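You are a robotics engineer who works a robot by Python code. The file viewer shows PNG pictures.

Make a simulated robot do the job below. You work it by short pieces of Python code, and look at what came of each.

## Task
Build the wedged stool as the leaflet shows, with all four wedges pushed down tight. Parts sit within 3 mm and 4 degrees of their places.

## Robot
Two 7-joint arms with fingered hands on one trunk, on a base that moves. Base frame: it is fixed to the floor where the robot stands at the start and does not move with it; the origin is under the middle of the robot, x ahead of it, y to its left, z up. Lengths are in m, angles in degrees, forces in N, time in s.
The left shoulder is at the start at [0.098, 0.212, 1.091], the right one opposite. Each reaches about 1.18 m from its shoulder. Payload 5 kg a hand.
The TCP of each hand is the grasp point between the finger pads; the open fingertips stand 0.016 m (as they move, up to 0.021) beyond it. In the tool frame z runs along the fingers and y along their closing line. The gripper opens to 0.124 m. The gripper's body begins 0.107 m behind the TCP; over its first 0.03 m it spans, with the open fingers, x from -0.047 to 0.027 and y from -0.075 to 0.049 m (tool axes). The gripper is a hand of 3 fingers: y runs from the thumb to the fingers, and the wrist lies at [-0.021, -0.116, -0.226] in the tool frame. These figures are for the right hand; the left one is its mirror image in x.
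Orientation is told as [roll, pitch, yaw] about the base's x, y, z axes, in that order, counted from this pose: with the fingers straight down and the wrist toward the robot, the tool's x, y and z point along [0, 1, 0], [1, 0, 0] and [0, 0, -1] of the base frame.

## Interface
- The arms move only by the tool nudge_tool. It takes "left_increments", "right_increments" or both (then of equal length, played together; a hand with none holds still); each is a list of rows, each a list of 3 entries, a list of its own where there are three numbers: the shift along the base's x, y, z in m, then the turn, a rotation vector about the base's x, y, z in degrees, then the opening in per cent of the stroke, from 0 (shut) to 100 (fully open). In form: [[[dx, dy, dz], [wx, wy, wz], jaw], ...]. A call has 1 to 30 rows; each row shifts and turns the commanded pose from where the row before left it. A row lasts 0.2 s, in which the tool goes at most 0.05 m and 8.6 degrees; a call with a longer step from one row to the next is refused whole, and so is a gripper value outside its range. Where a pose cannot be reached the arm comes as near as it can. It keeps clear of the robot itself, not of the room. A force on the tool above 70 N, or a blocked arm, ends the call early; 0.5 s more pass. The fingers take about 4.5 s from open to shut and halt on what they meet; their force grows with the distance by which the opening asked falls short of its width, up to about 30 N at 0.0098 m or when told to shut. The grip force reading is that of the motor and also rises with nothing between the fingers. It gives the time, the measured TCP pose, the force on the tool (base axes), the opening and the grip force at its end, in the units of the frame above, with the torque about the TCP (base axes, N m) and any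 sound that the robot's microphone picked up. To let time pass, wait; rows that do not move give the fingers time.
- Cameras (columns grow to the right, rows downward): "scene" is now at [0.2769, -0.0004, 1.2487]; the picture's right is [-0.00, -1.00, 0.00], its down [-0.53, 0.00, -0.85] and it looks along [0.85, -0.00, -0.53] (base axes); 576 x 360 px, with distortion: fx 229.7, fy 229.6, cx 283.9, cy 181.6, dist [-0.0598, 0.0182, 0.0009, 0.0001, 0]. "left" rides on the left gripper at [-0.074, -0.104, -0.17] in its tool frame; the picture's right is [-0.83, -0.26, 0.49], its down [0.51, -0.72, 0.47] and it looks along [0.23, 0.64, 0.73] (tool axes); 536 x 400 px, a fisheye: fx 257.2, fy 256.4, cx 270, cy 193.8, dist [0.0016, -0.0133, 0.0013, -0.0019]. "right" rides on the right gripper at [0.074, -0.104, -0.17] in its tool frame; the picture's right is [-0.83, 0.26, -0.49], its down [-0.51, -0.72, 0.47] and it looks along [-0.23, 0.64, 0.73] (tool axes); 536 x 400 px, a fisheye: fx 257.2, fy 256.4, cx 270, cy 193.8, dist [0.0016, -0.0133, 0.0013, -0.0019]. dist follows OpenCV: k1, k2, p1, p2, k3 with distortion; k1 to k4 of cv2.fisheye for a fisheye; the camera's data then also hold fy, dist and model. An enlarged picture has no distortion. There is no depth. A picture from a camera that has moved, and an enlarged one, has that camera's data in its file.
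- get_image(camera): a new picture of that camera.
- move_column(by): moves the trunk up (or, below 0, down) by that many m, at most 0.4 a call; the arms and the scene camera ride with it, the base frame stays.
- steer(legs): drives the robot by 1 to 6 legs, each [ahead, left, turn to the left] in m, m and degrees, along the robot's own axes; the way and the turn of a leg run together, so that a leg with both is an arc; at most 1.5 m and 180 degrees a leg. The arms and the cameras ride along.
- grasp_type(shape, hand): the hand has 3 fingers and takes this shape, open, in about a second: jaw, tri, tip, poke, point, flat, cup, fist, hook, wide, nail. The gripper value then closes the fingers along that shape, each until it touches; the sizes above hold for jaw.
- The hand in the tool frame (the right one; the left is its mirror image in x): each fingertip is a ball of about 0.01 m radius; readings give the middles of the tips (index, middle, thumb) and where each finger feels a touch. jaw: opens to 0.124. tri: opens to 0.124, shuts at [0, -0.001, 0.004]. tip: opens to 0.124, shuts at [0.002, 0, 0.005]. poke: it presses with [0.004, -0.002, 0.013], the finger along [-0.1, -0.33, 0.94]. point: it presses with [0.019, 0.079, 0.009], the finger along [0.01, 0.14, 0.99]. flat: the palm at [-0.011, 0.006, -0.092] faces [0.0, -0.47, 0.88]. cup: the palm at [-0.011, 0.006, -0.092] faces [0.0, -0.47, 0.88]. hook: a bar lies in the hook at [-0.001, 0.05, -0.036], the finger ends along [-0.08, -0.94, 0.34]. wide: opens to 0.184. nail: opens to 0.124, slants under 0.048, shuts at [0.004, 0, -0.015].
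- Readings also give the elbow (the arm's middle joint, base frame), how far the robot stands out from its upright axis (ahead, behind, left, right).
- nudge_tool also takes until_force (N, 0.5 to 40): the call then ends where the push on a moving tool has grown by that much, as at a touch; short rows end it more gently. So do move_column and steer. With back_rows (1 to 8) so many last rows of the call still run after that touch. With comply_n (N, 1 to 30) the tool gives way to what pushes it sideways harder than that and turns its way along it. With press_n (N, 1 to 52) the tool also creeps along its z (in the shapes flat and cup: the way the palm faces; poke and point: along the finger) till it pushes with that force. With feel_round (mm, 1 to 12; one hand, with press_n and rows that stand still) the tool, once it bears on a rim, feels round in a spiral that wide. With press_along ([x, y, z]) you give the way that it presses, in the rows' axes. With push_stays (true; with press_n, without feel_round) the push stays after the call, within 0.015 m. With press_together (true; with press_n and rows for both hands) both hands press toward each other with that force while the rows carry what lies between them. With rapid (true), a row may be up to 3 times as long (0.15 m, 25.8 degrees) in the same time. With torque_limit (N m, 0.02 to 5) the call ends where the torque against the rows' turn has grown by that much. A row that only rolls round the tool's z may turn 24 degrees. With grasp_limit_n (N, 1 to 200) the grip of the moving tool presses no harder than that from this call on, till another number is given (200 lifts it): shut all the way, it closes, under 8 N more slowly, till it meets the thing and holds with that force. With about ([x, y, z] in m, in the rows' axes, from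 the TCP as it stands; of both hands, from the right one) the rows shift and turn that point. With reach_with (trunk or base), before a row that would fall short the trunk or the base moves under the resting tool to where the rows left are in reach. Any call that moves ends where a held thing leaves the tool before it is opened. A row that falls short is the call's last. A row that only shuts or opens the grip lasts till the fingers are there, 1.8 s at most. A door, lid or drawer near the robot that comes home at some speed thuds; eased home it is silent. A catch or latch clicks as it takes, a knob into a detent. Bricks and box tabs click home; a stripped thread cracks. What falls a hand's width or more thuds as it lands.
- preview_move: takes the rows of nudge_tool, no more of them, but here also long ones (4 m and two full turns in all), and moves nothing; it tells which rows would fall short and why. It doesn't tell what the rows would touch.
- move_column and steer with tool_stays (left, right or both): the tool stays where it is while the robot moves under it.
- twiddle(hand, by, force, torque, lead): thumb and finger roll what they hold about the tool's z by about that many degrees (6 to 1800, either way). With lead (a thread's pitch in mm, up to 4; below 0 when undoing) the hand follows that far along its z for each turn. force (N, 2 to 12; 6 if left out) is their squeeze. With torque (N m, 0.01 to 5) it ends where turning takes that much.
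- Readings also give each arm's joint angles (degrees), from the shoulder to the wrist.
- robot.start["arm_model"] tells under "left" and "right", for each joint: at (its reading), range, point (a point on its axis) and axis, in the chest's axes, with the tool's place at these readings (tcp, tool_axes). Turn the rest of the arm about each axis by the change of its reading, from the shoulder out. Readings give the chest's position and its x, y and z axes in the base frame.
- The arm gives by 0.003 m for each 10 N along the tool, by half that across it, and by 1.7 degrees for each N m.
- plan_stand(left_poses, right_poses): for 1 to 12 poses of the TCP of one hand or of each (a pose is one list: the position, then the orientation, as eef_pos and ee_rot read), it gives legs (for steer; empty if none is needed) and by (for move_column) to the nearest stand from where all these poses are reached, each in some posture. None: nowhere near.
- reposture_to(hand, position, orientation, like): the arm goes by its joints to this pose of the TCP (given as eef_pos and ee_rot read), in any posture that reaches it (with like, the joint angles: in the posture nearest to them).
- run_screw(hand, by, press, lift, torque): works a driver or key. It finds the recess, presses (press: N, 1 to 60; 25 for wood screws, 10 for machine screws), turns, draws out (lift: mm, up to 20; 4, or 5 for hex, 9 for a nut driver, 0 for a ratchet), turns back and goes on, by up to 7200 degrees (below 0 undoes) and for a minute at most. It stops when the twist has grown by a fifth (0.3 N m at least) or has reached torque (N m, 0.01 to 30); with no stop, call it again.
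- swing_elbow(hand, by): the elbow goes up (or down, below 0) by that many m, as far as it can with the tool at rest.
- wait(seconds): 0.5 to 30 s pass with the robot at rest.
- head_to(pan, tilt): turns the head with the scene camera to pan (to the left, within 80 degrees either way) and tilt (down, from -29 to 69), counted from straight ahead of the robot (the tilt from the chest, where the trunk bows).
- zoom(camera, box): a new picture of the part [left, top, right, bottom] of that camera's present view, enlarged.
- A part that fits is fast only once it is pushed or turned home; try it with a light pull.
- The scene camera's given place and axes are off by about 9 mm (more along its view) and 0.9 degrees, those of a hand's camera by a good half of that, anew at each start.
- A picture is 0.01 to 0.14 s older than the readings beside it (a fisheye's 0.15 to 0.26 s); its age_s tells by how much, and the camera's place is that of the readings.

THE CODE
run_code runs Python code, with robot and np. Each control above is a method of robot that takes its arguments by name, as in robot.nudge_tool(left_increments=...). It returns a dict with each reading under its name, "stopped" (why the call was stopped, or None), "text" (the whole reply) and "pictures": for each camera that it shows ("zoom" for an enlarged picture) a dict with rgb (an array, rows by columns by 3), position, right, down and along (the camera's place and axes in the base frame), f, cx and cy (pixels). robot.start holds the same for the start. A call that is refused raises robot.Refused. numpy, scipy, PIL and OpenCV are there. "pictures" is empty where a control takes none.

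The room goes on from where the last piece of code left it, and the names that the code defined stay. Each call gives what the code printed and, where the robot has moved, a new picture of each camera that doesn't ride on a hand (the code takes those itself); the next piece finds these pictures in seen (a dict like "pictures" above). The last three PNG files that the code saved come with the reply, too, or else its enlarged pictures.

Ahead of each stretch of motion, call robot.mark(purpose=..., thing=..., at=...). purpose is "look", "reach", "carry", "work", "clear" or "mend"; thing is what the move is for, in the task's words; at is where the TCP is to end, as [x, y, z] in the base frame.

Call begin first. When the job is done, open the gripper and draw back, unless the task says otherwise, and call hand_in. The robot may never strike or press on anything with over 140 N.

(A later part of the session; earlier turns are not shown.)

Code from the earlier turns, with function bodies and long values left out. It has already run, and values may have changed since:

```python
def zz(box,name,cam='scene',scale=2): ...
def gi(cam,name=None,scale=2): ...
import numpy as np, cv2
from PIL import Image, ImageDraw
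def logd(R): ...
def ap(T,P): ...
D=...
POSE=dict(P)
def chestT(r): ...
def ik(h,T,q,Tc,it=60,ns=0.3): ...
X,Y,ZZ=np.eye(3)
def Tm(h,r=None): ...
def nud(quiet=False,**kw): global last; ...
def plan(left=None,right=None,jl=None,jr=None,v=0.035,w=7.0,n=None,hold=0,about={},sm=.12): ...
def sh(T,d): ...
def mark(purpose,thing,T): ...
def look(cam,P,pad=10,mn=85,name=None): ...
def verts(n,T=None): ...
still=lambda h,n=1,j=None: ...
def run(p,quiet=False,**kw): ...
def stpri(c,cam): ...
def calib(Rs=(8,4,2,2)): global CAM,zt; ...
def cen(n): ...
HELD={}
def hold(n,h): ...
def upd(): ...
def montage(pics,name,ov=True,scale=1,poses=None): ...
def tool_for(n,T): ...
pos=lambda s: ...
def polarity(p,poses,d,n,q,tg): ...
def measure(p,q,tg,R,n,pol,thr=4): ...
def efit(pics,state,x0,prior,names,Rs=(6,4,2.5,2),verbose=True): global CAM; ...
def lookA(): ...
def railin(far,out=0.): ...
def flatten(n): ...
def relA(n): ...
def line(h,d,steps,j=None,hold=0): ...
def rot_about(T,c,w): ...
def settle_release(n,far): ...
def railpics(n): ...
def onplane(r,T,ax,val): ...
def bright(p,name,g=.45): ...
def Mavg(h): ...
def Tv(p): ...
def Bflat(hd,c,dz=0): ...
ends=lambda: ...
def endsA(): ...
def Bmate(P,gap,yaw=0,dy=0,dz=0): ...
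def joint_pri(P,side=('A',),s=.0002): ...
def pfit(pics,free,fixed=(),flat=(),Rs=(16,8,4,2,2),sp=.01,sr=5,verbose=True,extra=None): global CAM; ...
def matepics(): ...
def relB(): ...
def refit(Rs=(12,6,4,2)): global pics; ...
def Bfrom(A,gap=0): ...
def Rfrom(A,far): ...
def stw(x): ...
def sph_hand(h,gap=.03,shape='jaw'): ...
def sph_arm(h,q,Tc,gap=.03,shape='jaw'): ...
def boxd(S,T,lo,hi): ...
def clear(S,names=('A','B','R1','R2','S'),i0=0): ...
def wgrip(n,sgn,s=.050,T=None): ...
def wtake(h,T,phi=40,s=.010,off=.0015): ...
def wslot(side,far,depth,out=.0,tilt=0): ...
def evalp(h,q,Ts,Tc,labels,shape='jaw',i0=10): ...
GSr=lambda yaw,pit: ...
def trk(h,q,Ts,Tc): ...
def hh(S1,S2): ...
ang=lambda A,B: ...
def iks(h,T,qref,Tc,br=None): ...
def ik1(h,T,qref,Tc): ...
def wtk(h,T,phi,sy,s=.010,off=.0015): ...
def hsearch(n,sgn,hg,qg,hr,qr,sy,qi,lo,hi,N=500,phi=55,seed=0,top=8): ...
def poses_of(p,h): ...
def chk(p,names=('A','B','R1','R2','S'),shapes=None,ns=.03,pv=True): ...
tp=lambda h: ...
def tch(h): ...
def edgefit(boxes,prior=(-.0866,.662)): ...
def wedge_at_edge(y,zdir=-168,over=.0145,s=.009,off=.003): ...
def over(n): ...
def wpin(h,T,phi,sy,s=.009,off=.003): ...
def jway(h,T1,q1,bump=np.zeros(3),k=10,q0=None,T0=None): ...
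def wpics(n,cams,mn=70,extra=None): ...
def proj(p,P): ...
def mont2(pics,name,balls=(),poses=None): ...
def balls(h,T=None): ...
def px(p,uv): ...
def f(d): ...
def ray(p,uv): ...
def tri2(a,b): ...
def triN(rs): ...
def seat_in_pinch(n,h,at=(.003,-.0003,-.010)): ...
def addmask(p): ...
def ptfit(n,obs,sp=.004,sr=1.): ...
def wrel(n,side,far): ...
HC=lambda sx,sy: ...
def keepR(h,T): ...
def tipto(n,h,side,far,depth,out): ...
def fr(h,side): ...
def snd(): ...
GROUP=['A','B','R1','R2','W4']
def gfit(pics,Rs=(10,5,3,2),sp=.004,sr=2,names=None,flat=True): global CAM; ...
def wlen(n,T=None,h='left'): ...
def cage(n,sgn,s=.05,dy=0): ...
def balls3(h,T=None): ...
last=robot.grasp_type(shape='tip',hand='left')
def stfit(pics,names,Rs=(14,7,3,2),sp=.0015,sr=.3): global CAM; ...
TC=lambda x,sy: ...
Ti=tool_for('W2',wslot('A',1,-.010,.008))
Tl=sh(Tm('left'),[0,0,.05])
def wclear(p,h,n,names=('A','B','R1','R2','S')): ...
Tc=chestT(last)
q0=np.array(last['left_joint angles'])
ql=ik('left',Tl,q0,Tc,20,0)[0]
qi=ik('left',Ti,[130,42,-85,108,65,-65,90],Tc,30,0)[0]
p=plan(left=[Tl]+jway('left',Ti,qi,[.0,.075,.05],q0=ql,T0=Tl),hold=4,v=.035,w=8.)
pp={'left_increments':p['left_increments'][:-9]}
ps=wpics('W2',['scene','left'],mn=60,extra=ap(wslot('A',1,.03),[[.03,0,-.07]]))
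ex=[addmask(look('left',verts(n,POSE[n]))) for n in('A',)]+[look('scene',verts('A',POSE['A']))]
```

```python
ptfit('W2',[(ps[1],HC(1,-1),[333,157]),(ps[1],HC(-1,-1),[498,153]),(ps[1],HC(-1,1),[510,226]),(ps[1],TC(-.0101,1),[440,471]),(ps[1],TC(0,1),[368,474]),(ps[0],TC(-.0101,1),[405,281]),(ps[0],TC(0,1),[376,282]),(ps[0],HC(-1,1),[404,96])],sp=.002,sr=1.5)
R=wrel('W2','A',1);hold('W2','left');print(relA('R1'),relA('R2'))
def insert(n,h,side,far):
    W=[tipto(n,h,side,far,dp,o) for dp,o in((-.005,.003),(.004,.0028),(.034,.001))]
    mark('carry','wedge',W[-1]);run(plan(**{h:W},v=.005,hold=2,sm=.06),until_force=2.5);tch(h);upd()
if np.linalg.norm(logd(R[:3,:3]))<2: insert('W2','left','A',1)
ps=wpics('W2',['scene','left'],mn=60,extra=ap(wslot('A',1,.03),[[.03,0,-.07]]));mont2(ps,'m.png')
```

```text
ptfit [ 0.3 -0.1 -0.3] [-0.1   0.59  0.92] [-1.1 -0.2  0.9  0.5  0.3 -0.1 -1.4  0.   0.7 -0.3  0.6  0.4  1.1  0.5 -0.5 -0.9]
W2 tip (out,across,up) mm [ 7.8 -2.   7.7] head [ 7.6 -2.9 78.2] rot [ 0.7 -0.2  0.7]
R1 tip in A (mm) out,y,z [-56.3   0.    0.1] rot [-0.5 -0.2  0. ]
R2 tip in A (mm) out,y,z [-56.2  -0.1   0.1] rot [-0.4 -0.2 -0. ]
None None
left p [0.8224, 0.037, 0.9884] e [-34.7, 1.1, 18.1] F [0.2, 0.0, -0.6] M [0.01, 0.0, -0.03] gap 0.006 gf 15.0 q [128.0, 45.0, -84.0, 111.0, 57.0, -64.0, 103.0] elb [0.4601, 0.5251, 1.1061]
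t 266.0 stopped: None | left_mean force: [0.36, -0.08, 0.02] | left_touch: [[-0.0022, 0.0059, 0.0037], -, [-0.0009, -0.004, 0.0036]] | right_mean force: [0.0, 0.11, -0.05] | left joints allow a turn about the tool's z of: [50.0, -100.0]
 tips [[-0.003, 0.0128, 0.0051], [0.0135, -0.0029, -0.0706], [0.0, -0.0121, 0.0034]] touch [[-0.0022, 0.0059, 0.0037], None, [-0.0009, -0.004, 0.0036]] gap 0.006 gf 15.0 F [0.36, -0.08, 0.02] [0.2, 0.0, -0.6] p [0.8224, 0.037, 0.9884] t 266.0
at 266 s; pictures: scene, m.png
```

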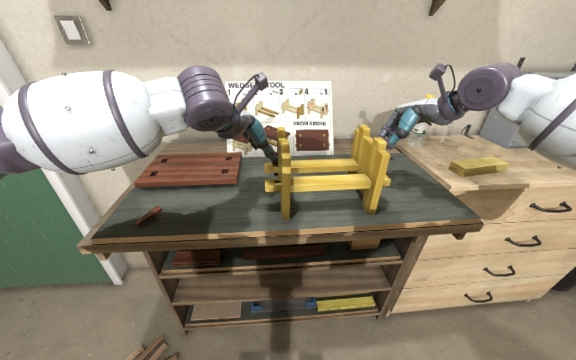

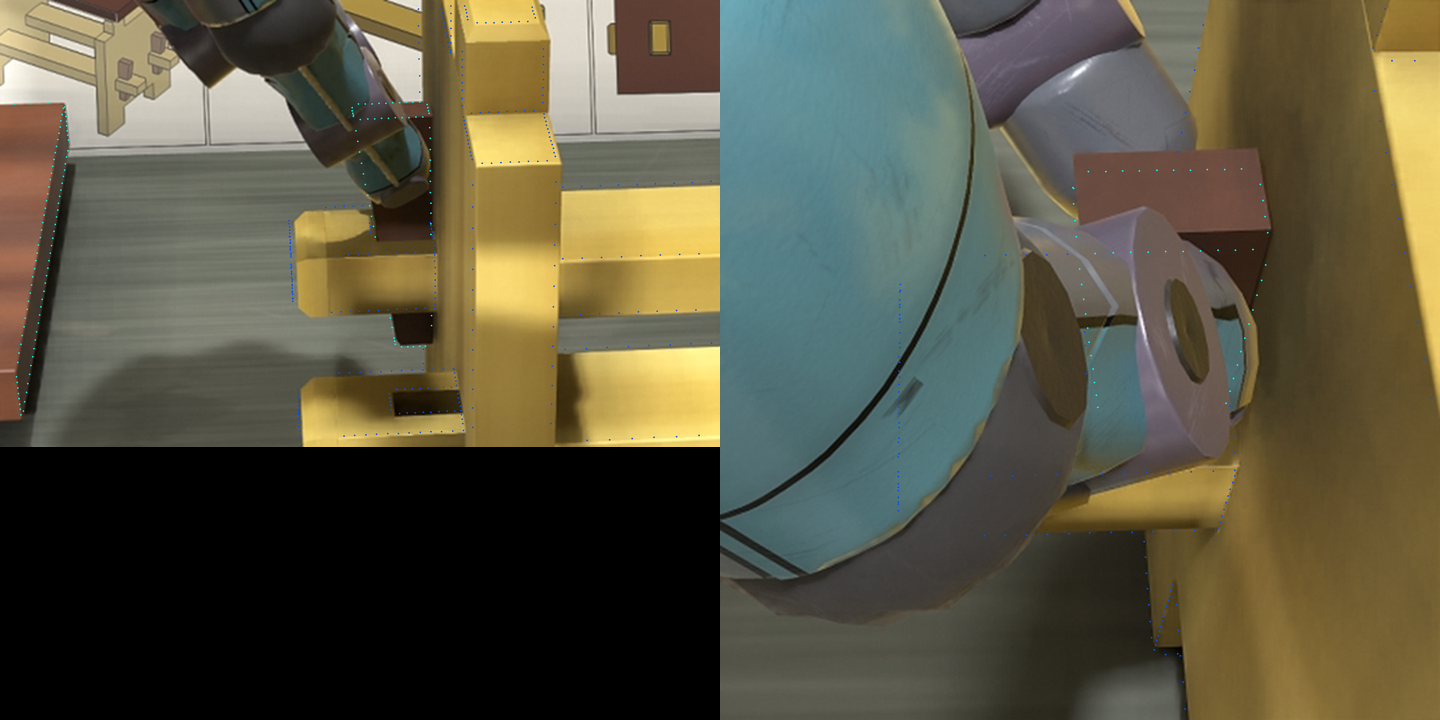

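```python
def settle(n,h,side,far):
    o=POSE[side][:3,0];fw=POSE[side][:3,1]*np.sign(POSE[side][0,1]);mark('work','wedge',sh(Tm(h),[0,0,.011]));HELD.pop(n)
    nud(quiet=True,**{h+'_increments':still(h,1,12)+line(h,ZZ*.011+fw*.0025+o*.0005,[.0057,.0057],12)+still(h,2,0)});tch(h);POSE[n]=wslot(side,far,.044)
settle('W2','left','A',1)
z=look('scene',verts('W2',POSE['W2']),mn=50);pfit([z],[],fixed=['A','R1','R2'],Rs=(8,4,2),verbose=False);mont2([z],'m.png')
```

```text
tips [[-0.0034, 0.0072, 0.005], [0.0124, -0.0046, -0.0579], [-0.0001, -0.0096, 0.0029]] touch None gap 0.0 gf 5.0 F [-0.2, -0.13, 0.4] [-0.4, 0.0, 0.3] p [0.8253, 0.0385, 1.0004] t 269.1
at 269 s; pictures: scene, m.png
```

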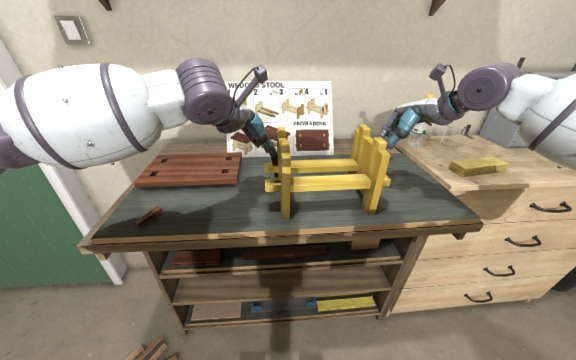

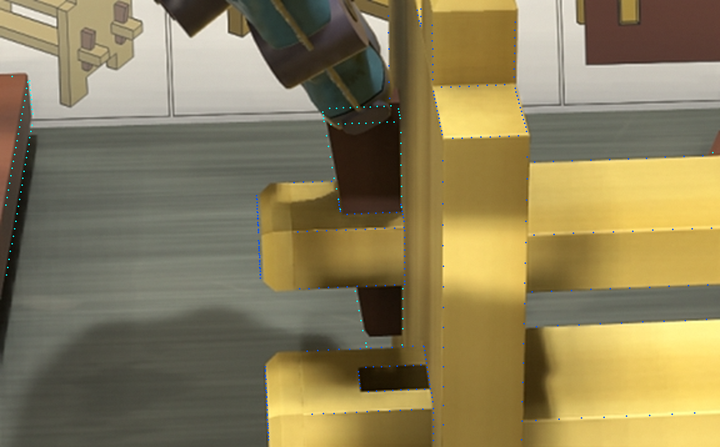

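```python
def press(h,side,F=28,k=16,inw=.12):
    o=POSE[side][:3,0];mark('work','wedge',sh(Tm(h),[0,0,-.012]))
    nud(quiet=True,until_force=F,**{h+'_increments':line(h,-ZZ-o*inw,[.0025]*k,hold=2)});print(fr(h,side),snd());tch(h)
press('left','A')
z=look('scene',verts('W2',POSE['W2']),mn=50);pfit([z],[],fixed=['A','R1','R2'],Rs=(8,4,2),verbose=False);mont2([z,look('scene',verts('B',POSE['B']))],'m.png')
```

```text
left p [0.8252, 0.0377, 0.9928] e [-35.6, 0.7, 18.2] F [0.1, 0.9, 5.5] M [-0.03, -0.03, -0.01] gap 0.0 gf 5.1 q [128.0, 45.0, -83.0, 111.0, 57.0, -64.0, 103.0] elb [0.4594, 0.5278, 1.1083]
t 271.8 stopped: stopped in row 11 (left hand): the force on the tool changed by as much as was asked; the commanded pose now lies on the row's line, as far along as the tool got | left joints allow a turn about the tool's z of: [50.0, -100.0] | stopped in row 11 (left hand): the force on the tool changed by as much as was asked; the commanded pose now lies on the row's line, as far along as the tool got
(array([ 0.9, -0.2,  5.5]), array([ 26.5, -45.1, 122.7])) []
 tips [[-0.0041, 0.0044, 0.0057], [0.0115, -0.0038, -0.0621], [-0.0002, -0.011, 0.0034]] touch None gap 0.0 gf 5.1 F None [0.1, 0.9, 5.5] p [0.8252, 0.0377, 0.9928] t 271.8
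at 272 s; pictures: scene, m.png
```

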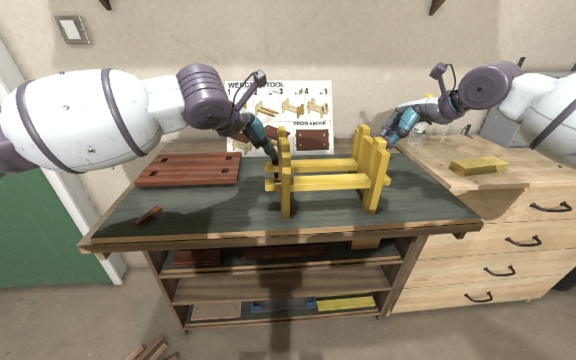

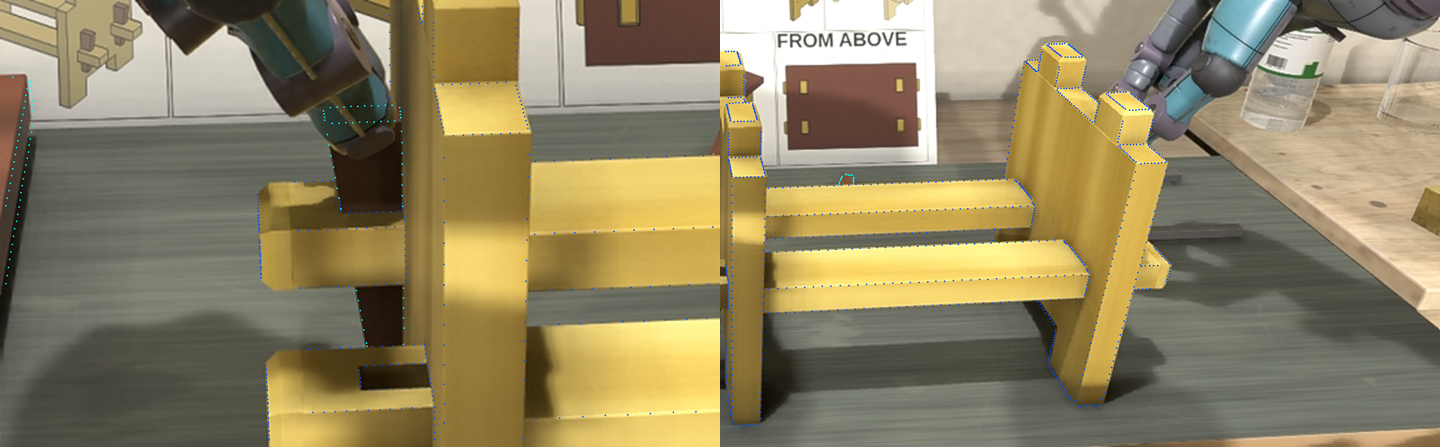

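```python
z1=look('scene',ap(POSE['W2'],[[0,0,-.02]]),mn=36)
o=POSE['A'][:3,0];nud(quiet=True,left_increments=line('left',-ZZ-o*.10-X*.05,[.004,.005,.005,.004,.003],hold=2));print(fr('left','A'),snd());tch('left')
z2=look('scene',ap(POSE['W2'],[[0,0,-.02]]),mn=36);mont2([z1,z2,look('scene',verts('B',POSE['B']))],'m.png')
```

```text
(array([ 3.1, -6.6, 37.7]), array([ 26.9, -43. , 121.5])) []
 tips [[-0.0041, 0.0044, 0.0057], [0.0115, -0.0038, -0.0621], [-0.0002, -0.011, 0.0034]] touch [[-0.0005, 0.0044, 0.0104], None, [-0.0002, -0.0024, 0.007]] gap 0.0 gf 5.5 F [6.29, 3.92, 37.68] [5.9, 3.2, 36.9] p [0.8231, 0.0379, 0.9916] t 273.3
at 273 s; pictures: scene, m.png
```

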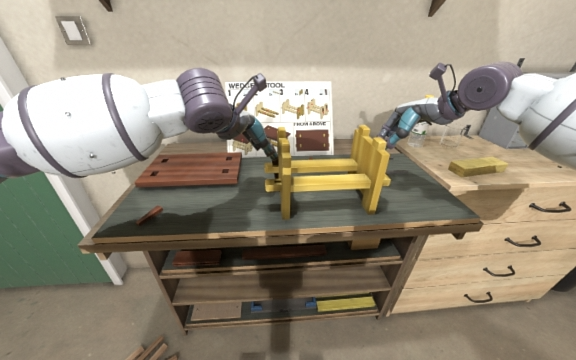

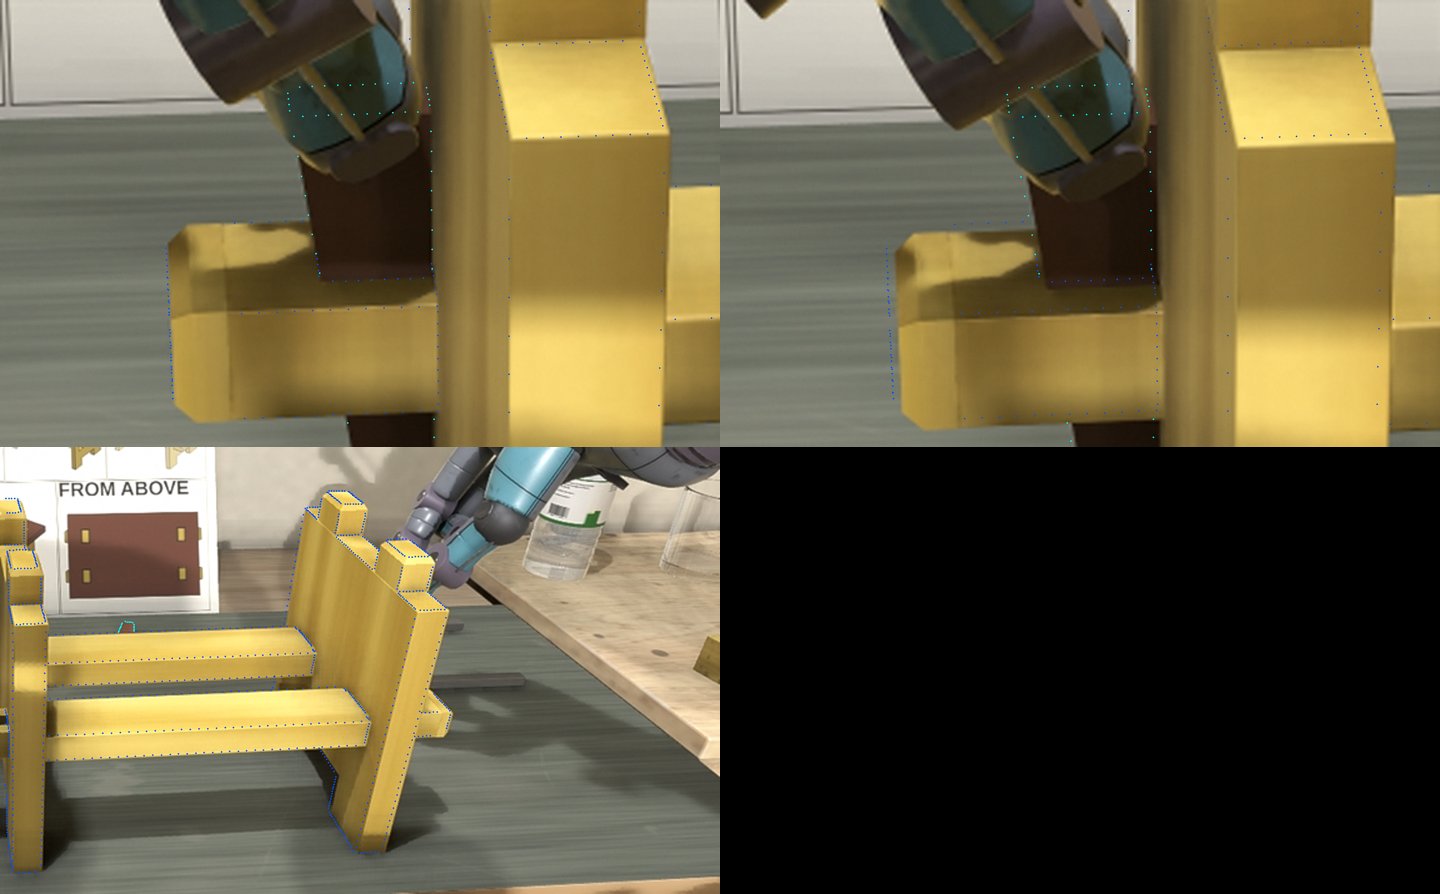

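```python
def pullcheck(h,side,Tpin,zhome):
    o=POSE[side][:3,0];F=last[h+'_mean force'][2] if h+'_mean force' in last else last[h+'_contact_force'][2];up=F/1.5+.004
    nud(quiet=True,**{h+'_increments':line(h,ZZ+o*.08,[up*.25,up*.45,up*.3])+still(h,1,13)});print(fr(h,side))
    d=Tpin-Tm(h)[:3,3];n=np.linalg.norm(d);mark('work','wedge',Tpin)
    nud(quiet=True,grasp_limit_n=10,**{h+'_increments':line(h,d,[n/3]*3,13)+still(h,3,0)});print(fr(h,side));tch(h)
    nud(quiet=True,**{h+'_increments':line(h,ZZ,[.001,.001],hold=3)});print('pull',fr(h,side));tch(h)
    mark('clear','wedge',sh(Tm(h),o*.03+[0,0,.03]))
    nud(quiet=True,**{h+'_increments':line(h,-ZZ,[.0015])+still(h,1,14)+line(h,o+ZZ,[.008,.017,.017],14,hold=4)})
pullcheck('left','A',np.array([.8228,.0372,.978]),.9928);POSE['W2']=wslot('A',1,.048)
ps=wpics('W2',['scene','left'],mn=50);addmask(ps[1]);ex=[addmask(look('left',verts('A',POSE['A'])))]+[look('scene',verts(n,POSE[n])) for n in'AB']
GROUP.append('W2');gfit(ps+ex);mont2(ps+ex[:2],'m.png')
```

```text
Traceback (most recent call last):
  File "code140", line 9, in <module>
    pullcheck('left','A',np.array([.8228,.0372,.978]),.9928);POSE['W2']=wslot('A',1,.048)
    ~~~~~~~~~^^^^^^^^^^^^^^^^^^^^^^^^^^^^^^^^^^^^^^^^^^^^^^^
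  File "code140", line 3, in pullcheck
    nud(quiet=True,**{h+'_increments':line(h,ZZ+o*.08,[up*.25,up*.45,up*.3])+still(h,1,13)});print(fr(h,side))
    ~~~^^^^^^^^^^^^^^^^^^^^^^^^^^^^^^^^^^^^^^^^^^^^^^^^^^^^^^^^^^^^^^^^^^^^^^^^^^^^^^^^^^^^^
  File "code14", line 31, in nud
    last=robot.nudge_tool(**kw);hs=[h for h in JAW if h+'_increments' in kw]
Refused: 6.260984489700291 is not a number from -1.5 to 1.5
at 273 s; pictures: none, as the robot has not moved
```

```python
def pullcheck(h,side,Tpin):
    o=POSE[side][:3,0];F=last[h+'_mean force'][2] if h+'_mean force' in last else last[h+'_contact_force'][2];up=F/1500+.003
    nud(quiet=True,**{h+'_increments':line(h,ZZ+o*.08,[up*.25,up*.45,up*.3])+still(h,1,13)});print(fr(h,side))
    d=Tpin-Tm(h)[:3,3];n=np.linalg.norm(d);assert n<.03;mark('work','wedge',Tpin)
    nud(quiet=True,grasp_limit_n=10,**{h+'_increments':line(h,d,[n/3]*3,13)+still(h,3,0)});print(fr(h,side));tch(h)
    nud(quiet=True,**{h+'_increments':line(h,ZZ,[.001,.001],hold=3)});print('pull',fr(h,side));tch(h)
    mark('clear','wedge',sh(Tm(h),o*.03+[0,0,.03]))
    nud(quiet=True,**{h+'_increments':line(h,-ZZ,[.0015])+still(h,1,14)+line(h,o+ZZ,[.008,.017,.017],14,hold=4)})
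pullcheck('left','A',np.array([.8228,.0372,.978]));POSE['W2']=wslot('A',1,.048)
ps=wpics('W2',['scene','left'],mn=50);addmask(ps[1]);ex=[addmask(look('left',verts('A',POSE['A'])))]+[look('scene',verts(n,POSE[n])) for n in'AB']
GROUP.append('W2');gfit(ps+ex);mont2(ps+ex[:2],'m.png')
```

```text
(array([0.5, 0. , 0.6]), array([ 26.5, -43.2, 126. ]))
(array([ 0.1, -1.2, -0.3]), array([ 25.1, -43.1, 108.8]))
 tips [[-0.0029, 0.0109, 0.0048], [0.0124, -0.0054, -0.0662], [-0.0002, -0.0138, 0.0034]] touch [[-0.0017, 0.0049, 0.0035], None, [-0.0011, -0.0048, 0.0034]] gap 0.0057 gf 9.6 F [1.17, 0.25, -0.26] [1.4, 0.7, -0.5] p [0.8234, 0.0361, 0.9789] t 277.4
pull (array([-0.1, -0.5, -1. ]), array([ 25.8, -43. , 109.9]))
 tips [[-0.0029, 0.0109, 0.0048], [0.0115, -0.0036, -0.0713], [-0.0002, -0.0138, 0.0034]] touch [[-0.0023, 0.0037, 0.0037], None, [-0.0013, -0.0064, 0.0042]] gap 0.0056 gf 9.8 F [0.52, -0.06, -1.04] [0.0, 0.6, -2.1] p [0.8232, 0.0368, 0.98] t 278.5
fit: s/A 73/90 0.75 s/R1 69/76 0.57 s/R2 67/68 0.33 l/A 52/59 0.49 l/R1 11/36 0.15 l/A 262/282 0.34 l/B 43/68 0.37 l/R1 94/109 0.25 l/R2 101/105 0.21 s/A 239/269 0.58 s/B 144/159 0.36 s/R1 141/141 0.18 s/R2 157/161 0.24 s/A 170/197 0.64 s/B 243/271 0.38 s/R1 87/87 0.20 s/R2 116/117 0.22
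frame moved [-1.  -1.7 -0. ] [0.   0.   0.34]
at 281 s; pictures: scene, m.png
```

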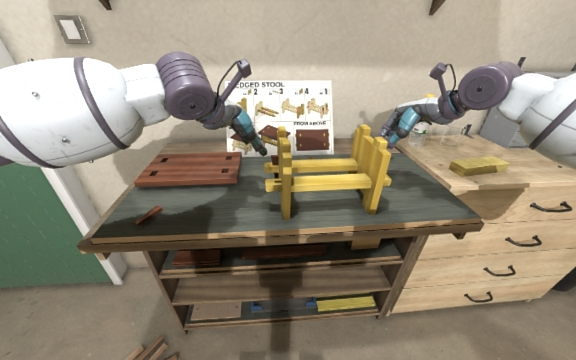

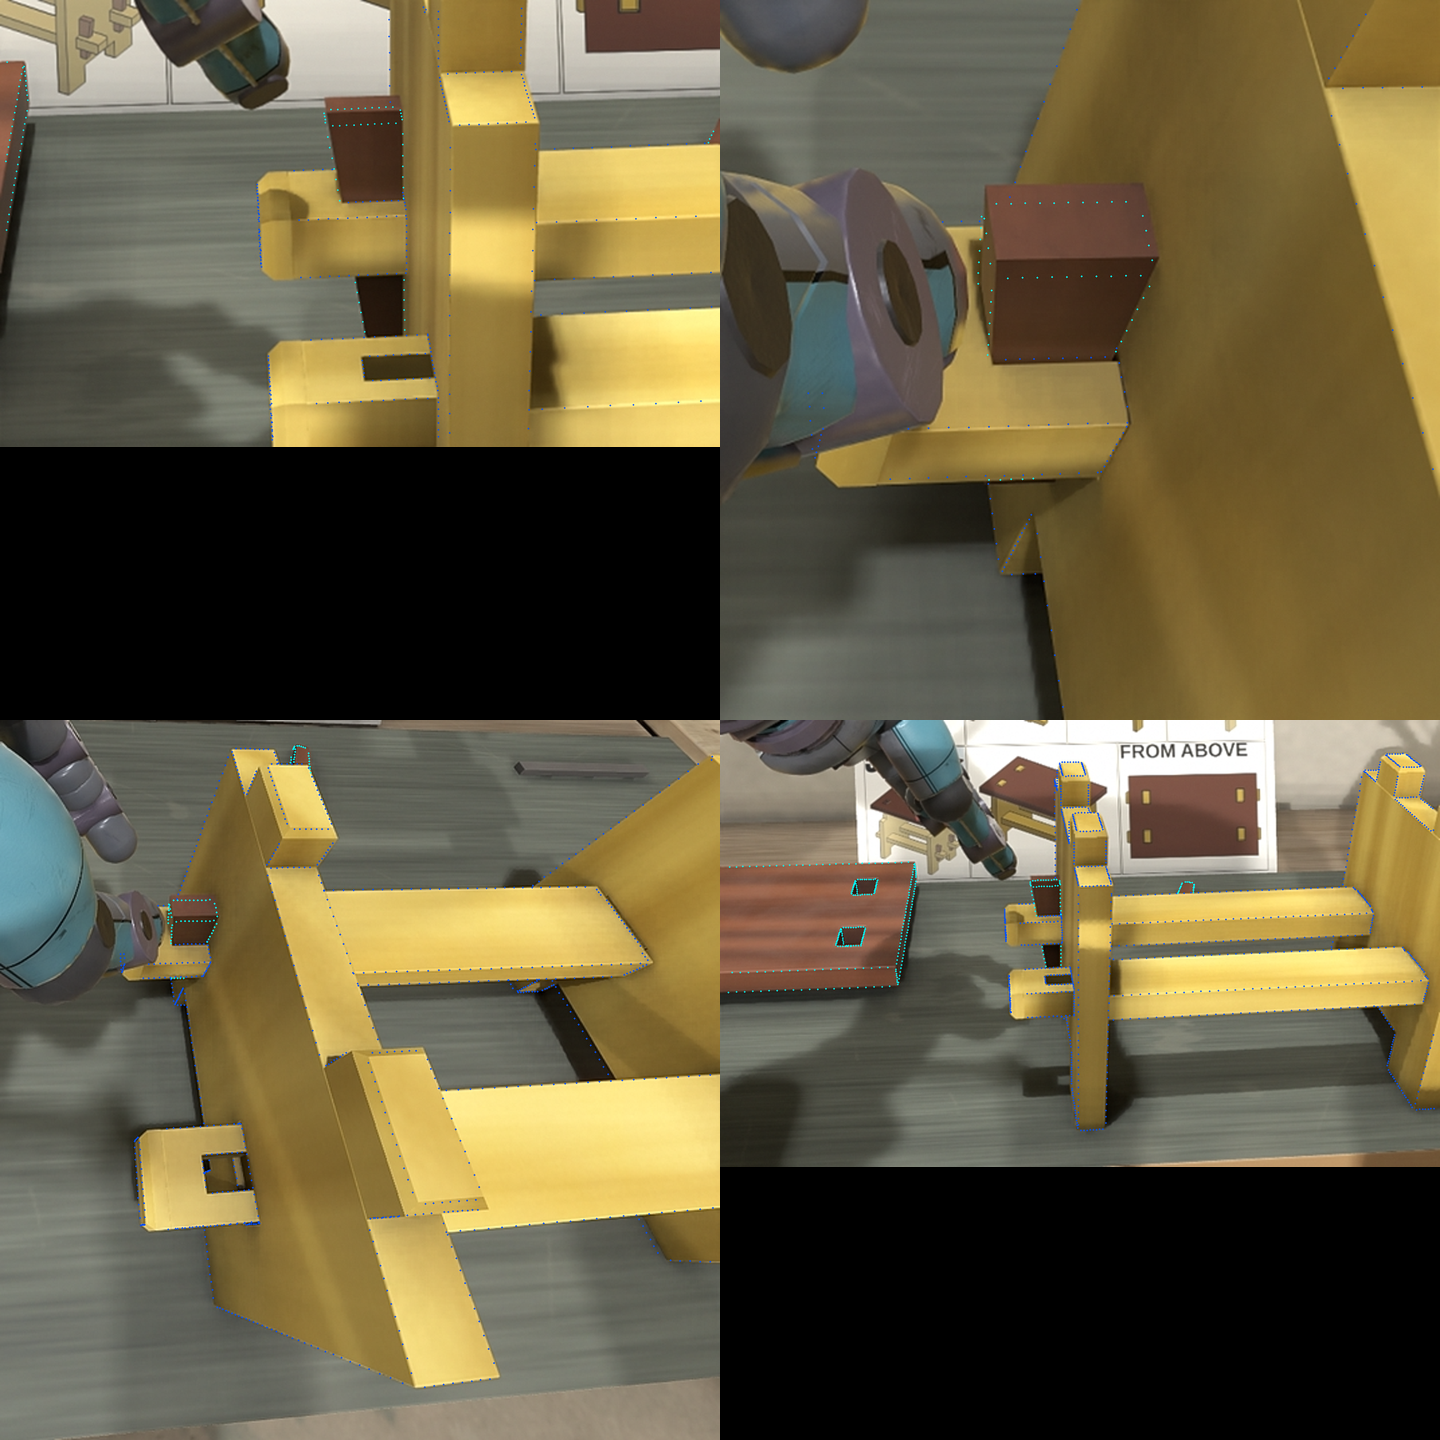

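```python
ptfit('W2',[(ps[1],HC(1,-1),[266,186]),(ps[1],HC(-1,-1),[423,183]),(ps[1],HC(-1,1),[438,257]),(ps[1],HC(1,1),[276,260]),(ps[0],HC(1,1),[325,113]),(ps[0],HC(-1,1),[401,110]),(ps[0],HC(1,-1),[327,98]),(ps[0],HC(-1,-1),[400,96])],sp=.005,sr=3)
wrel('W2','A',1)
z3=look('scene',ap(wslot('A',1,.044),[[0,0,-.02]]),mn=36)
def gam(p,g=.55): return Image.fromarray((255*(p['rgb']/255.)**g).astype(np.uint8))
M=Image.new('RGB',(1440,900))
for i,q in enumerate([z1,z2,z3]): M.paste(gam(q).resize((720,448),Image.BICUBIC),(720*(i%2),450*(i//2)))
M.save('m.png');bright(ps[1],'b.png')
```

```text
ptfit [0.8 0.1 2.9] [ 0.35  0.94 -0.07] [-0.7 -0.4  0.7  0.4  1.1 -0.1 -0.1 -0.4  0.2  0.5  0.9  0.8 -2.5  0.1 -0.5 -0.2]
W2 tip (out,across,up) mm [  0.5   0.2 -45.1] head [-0.  -0.9 25.4] rot [ 0.9 -0.5 -0.1]
at 281 s; pictures: m.png, b.png
```

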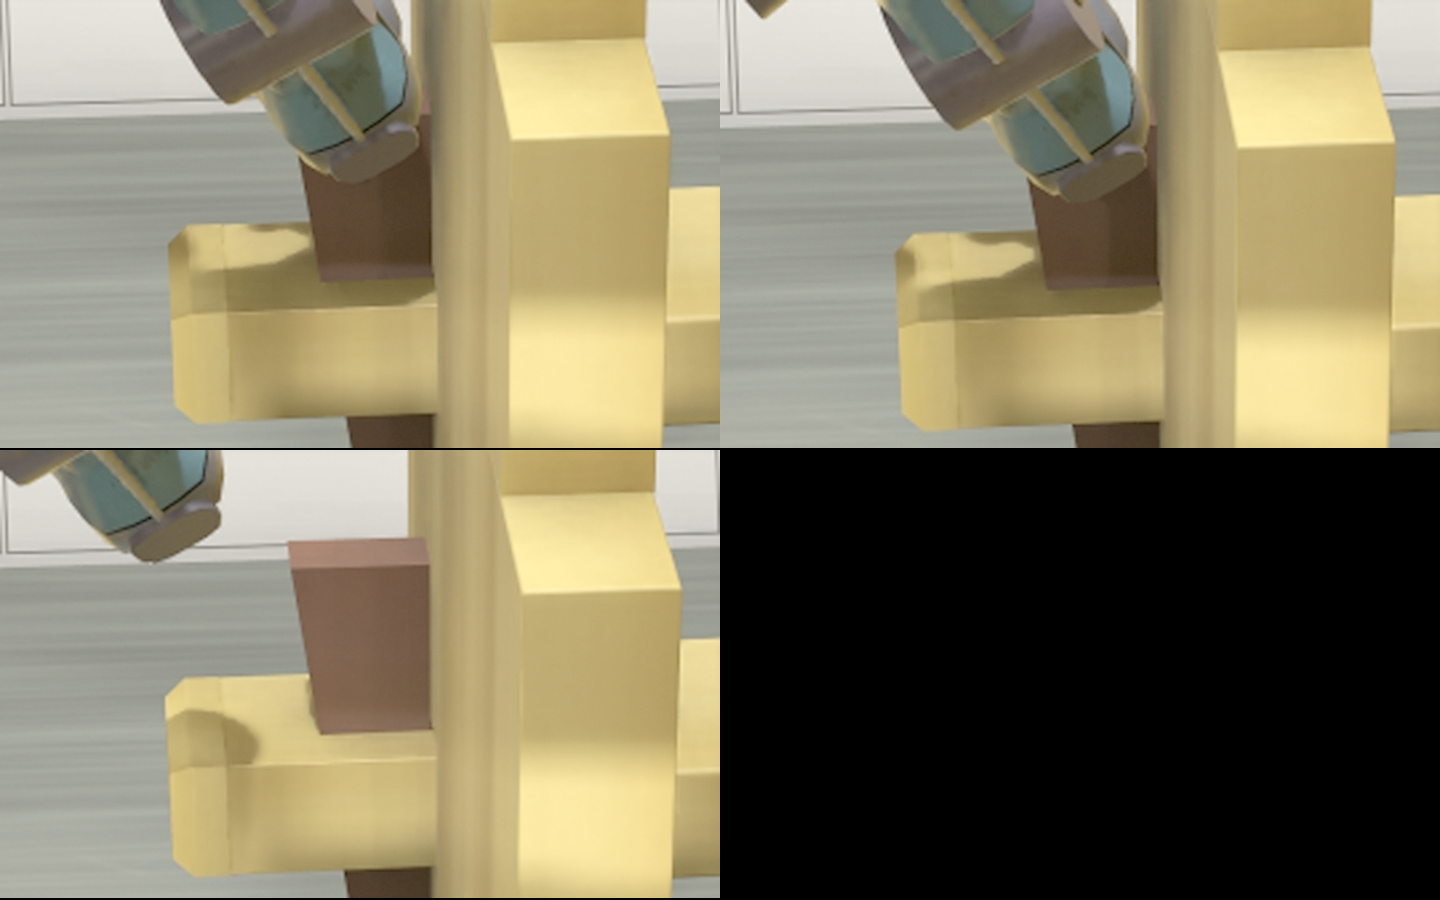

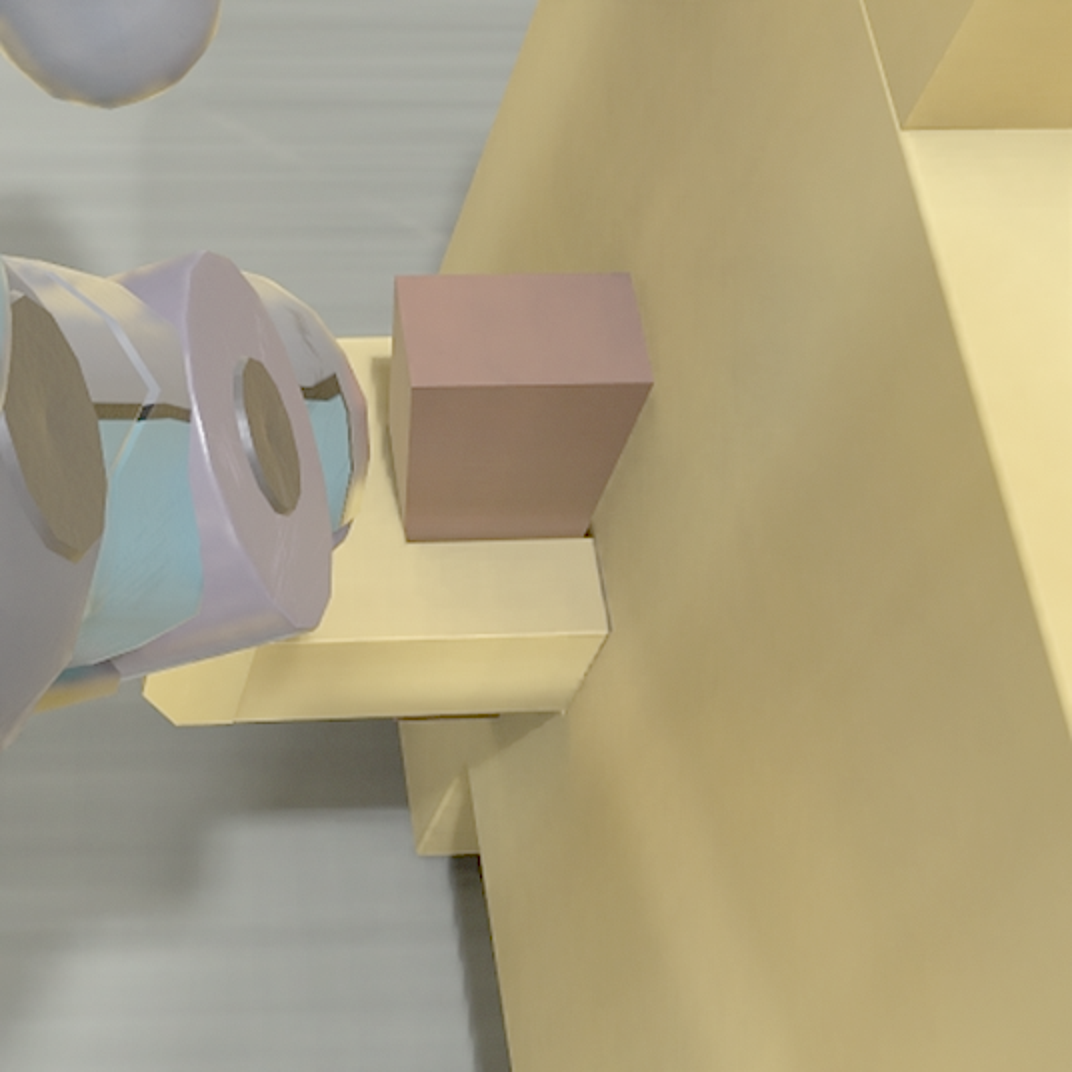

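```python
def shp(n,side): return ap(POSE[n],[[(1 if side=='A' else -1)*D['Ls'],y,z] for y in(-.021,.021) for z in(-.009,.009)])
qs=[look('scene',shp('R1','A'),pad=3,mn=36),look('scene',shp('R2','A'),pad=3,mn=36),look('scene',shp('R1','B'),pad=3,mn=36),look('scene',shp('R2','B'),pad=3,mn=36)]
q2=[look('right',shp('R1','A'),pad=3,mn=60),look('right',shp('R2','A'),pad=3,mn=60),look('right',shp('R1','B'),pad=3,mn=60),look('right',shp('R2','B'),pad=3,mn=60)]
montage(qs,'m.png',ov=False);montage(q2,'m2.png',ov=False)
```

```text
at 281 s; pictures: m.png, m2.png
```

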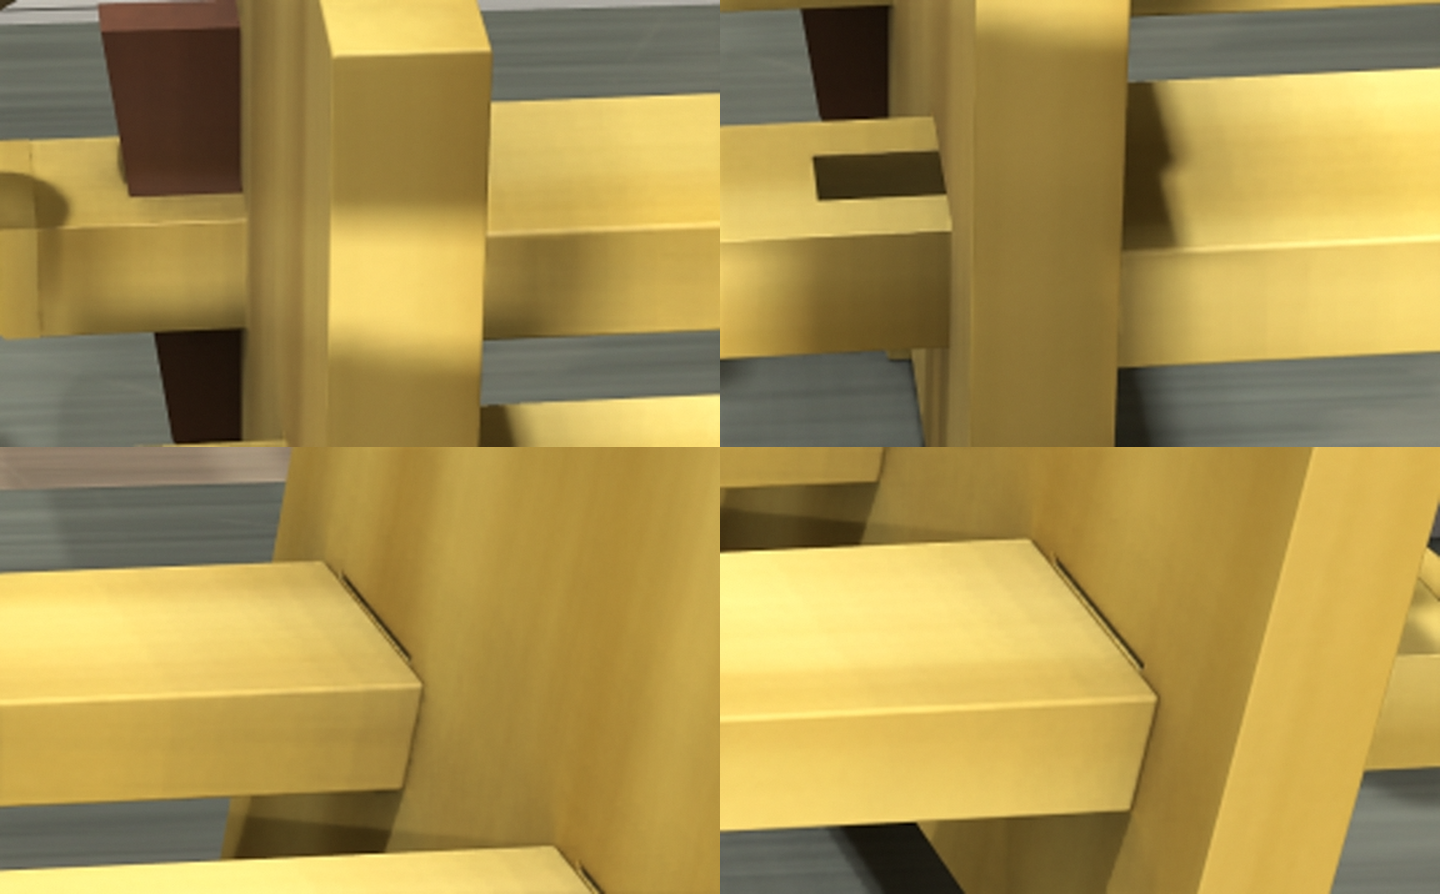

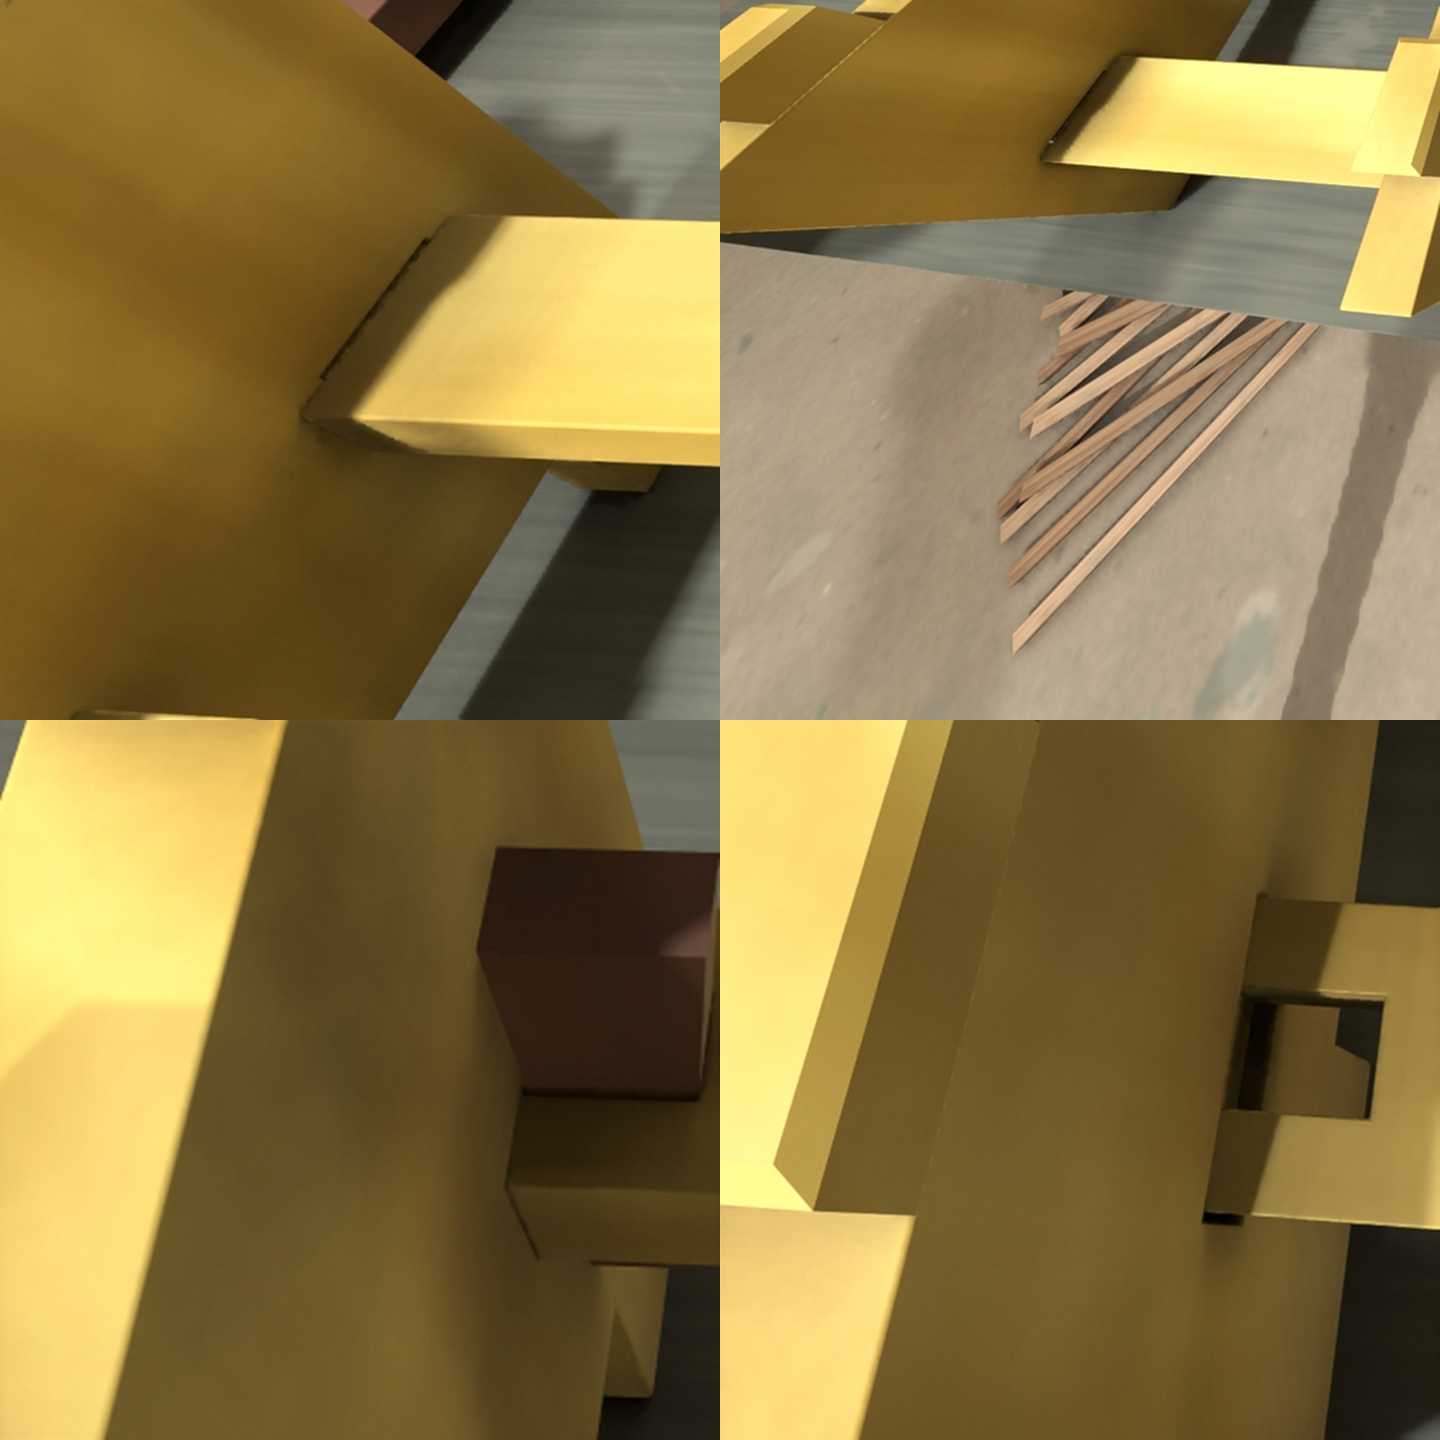

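```python
pL=gi('left','gl.png');pR=gi('right','gr.png');z=zz([226,130,262,156],'l5.png')
```

```text
at 281 s; pictures: gl.png, gr.png, l5.png
```

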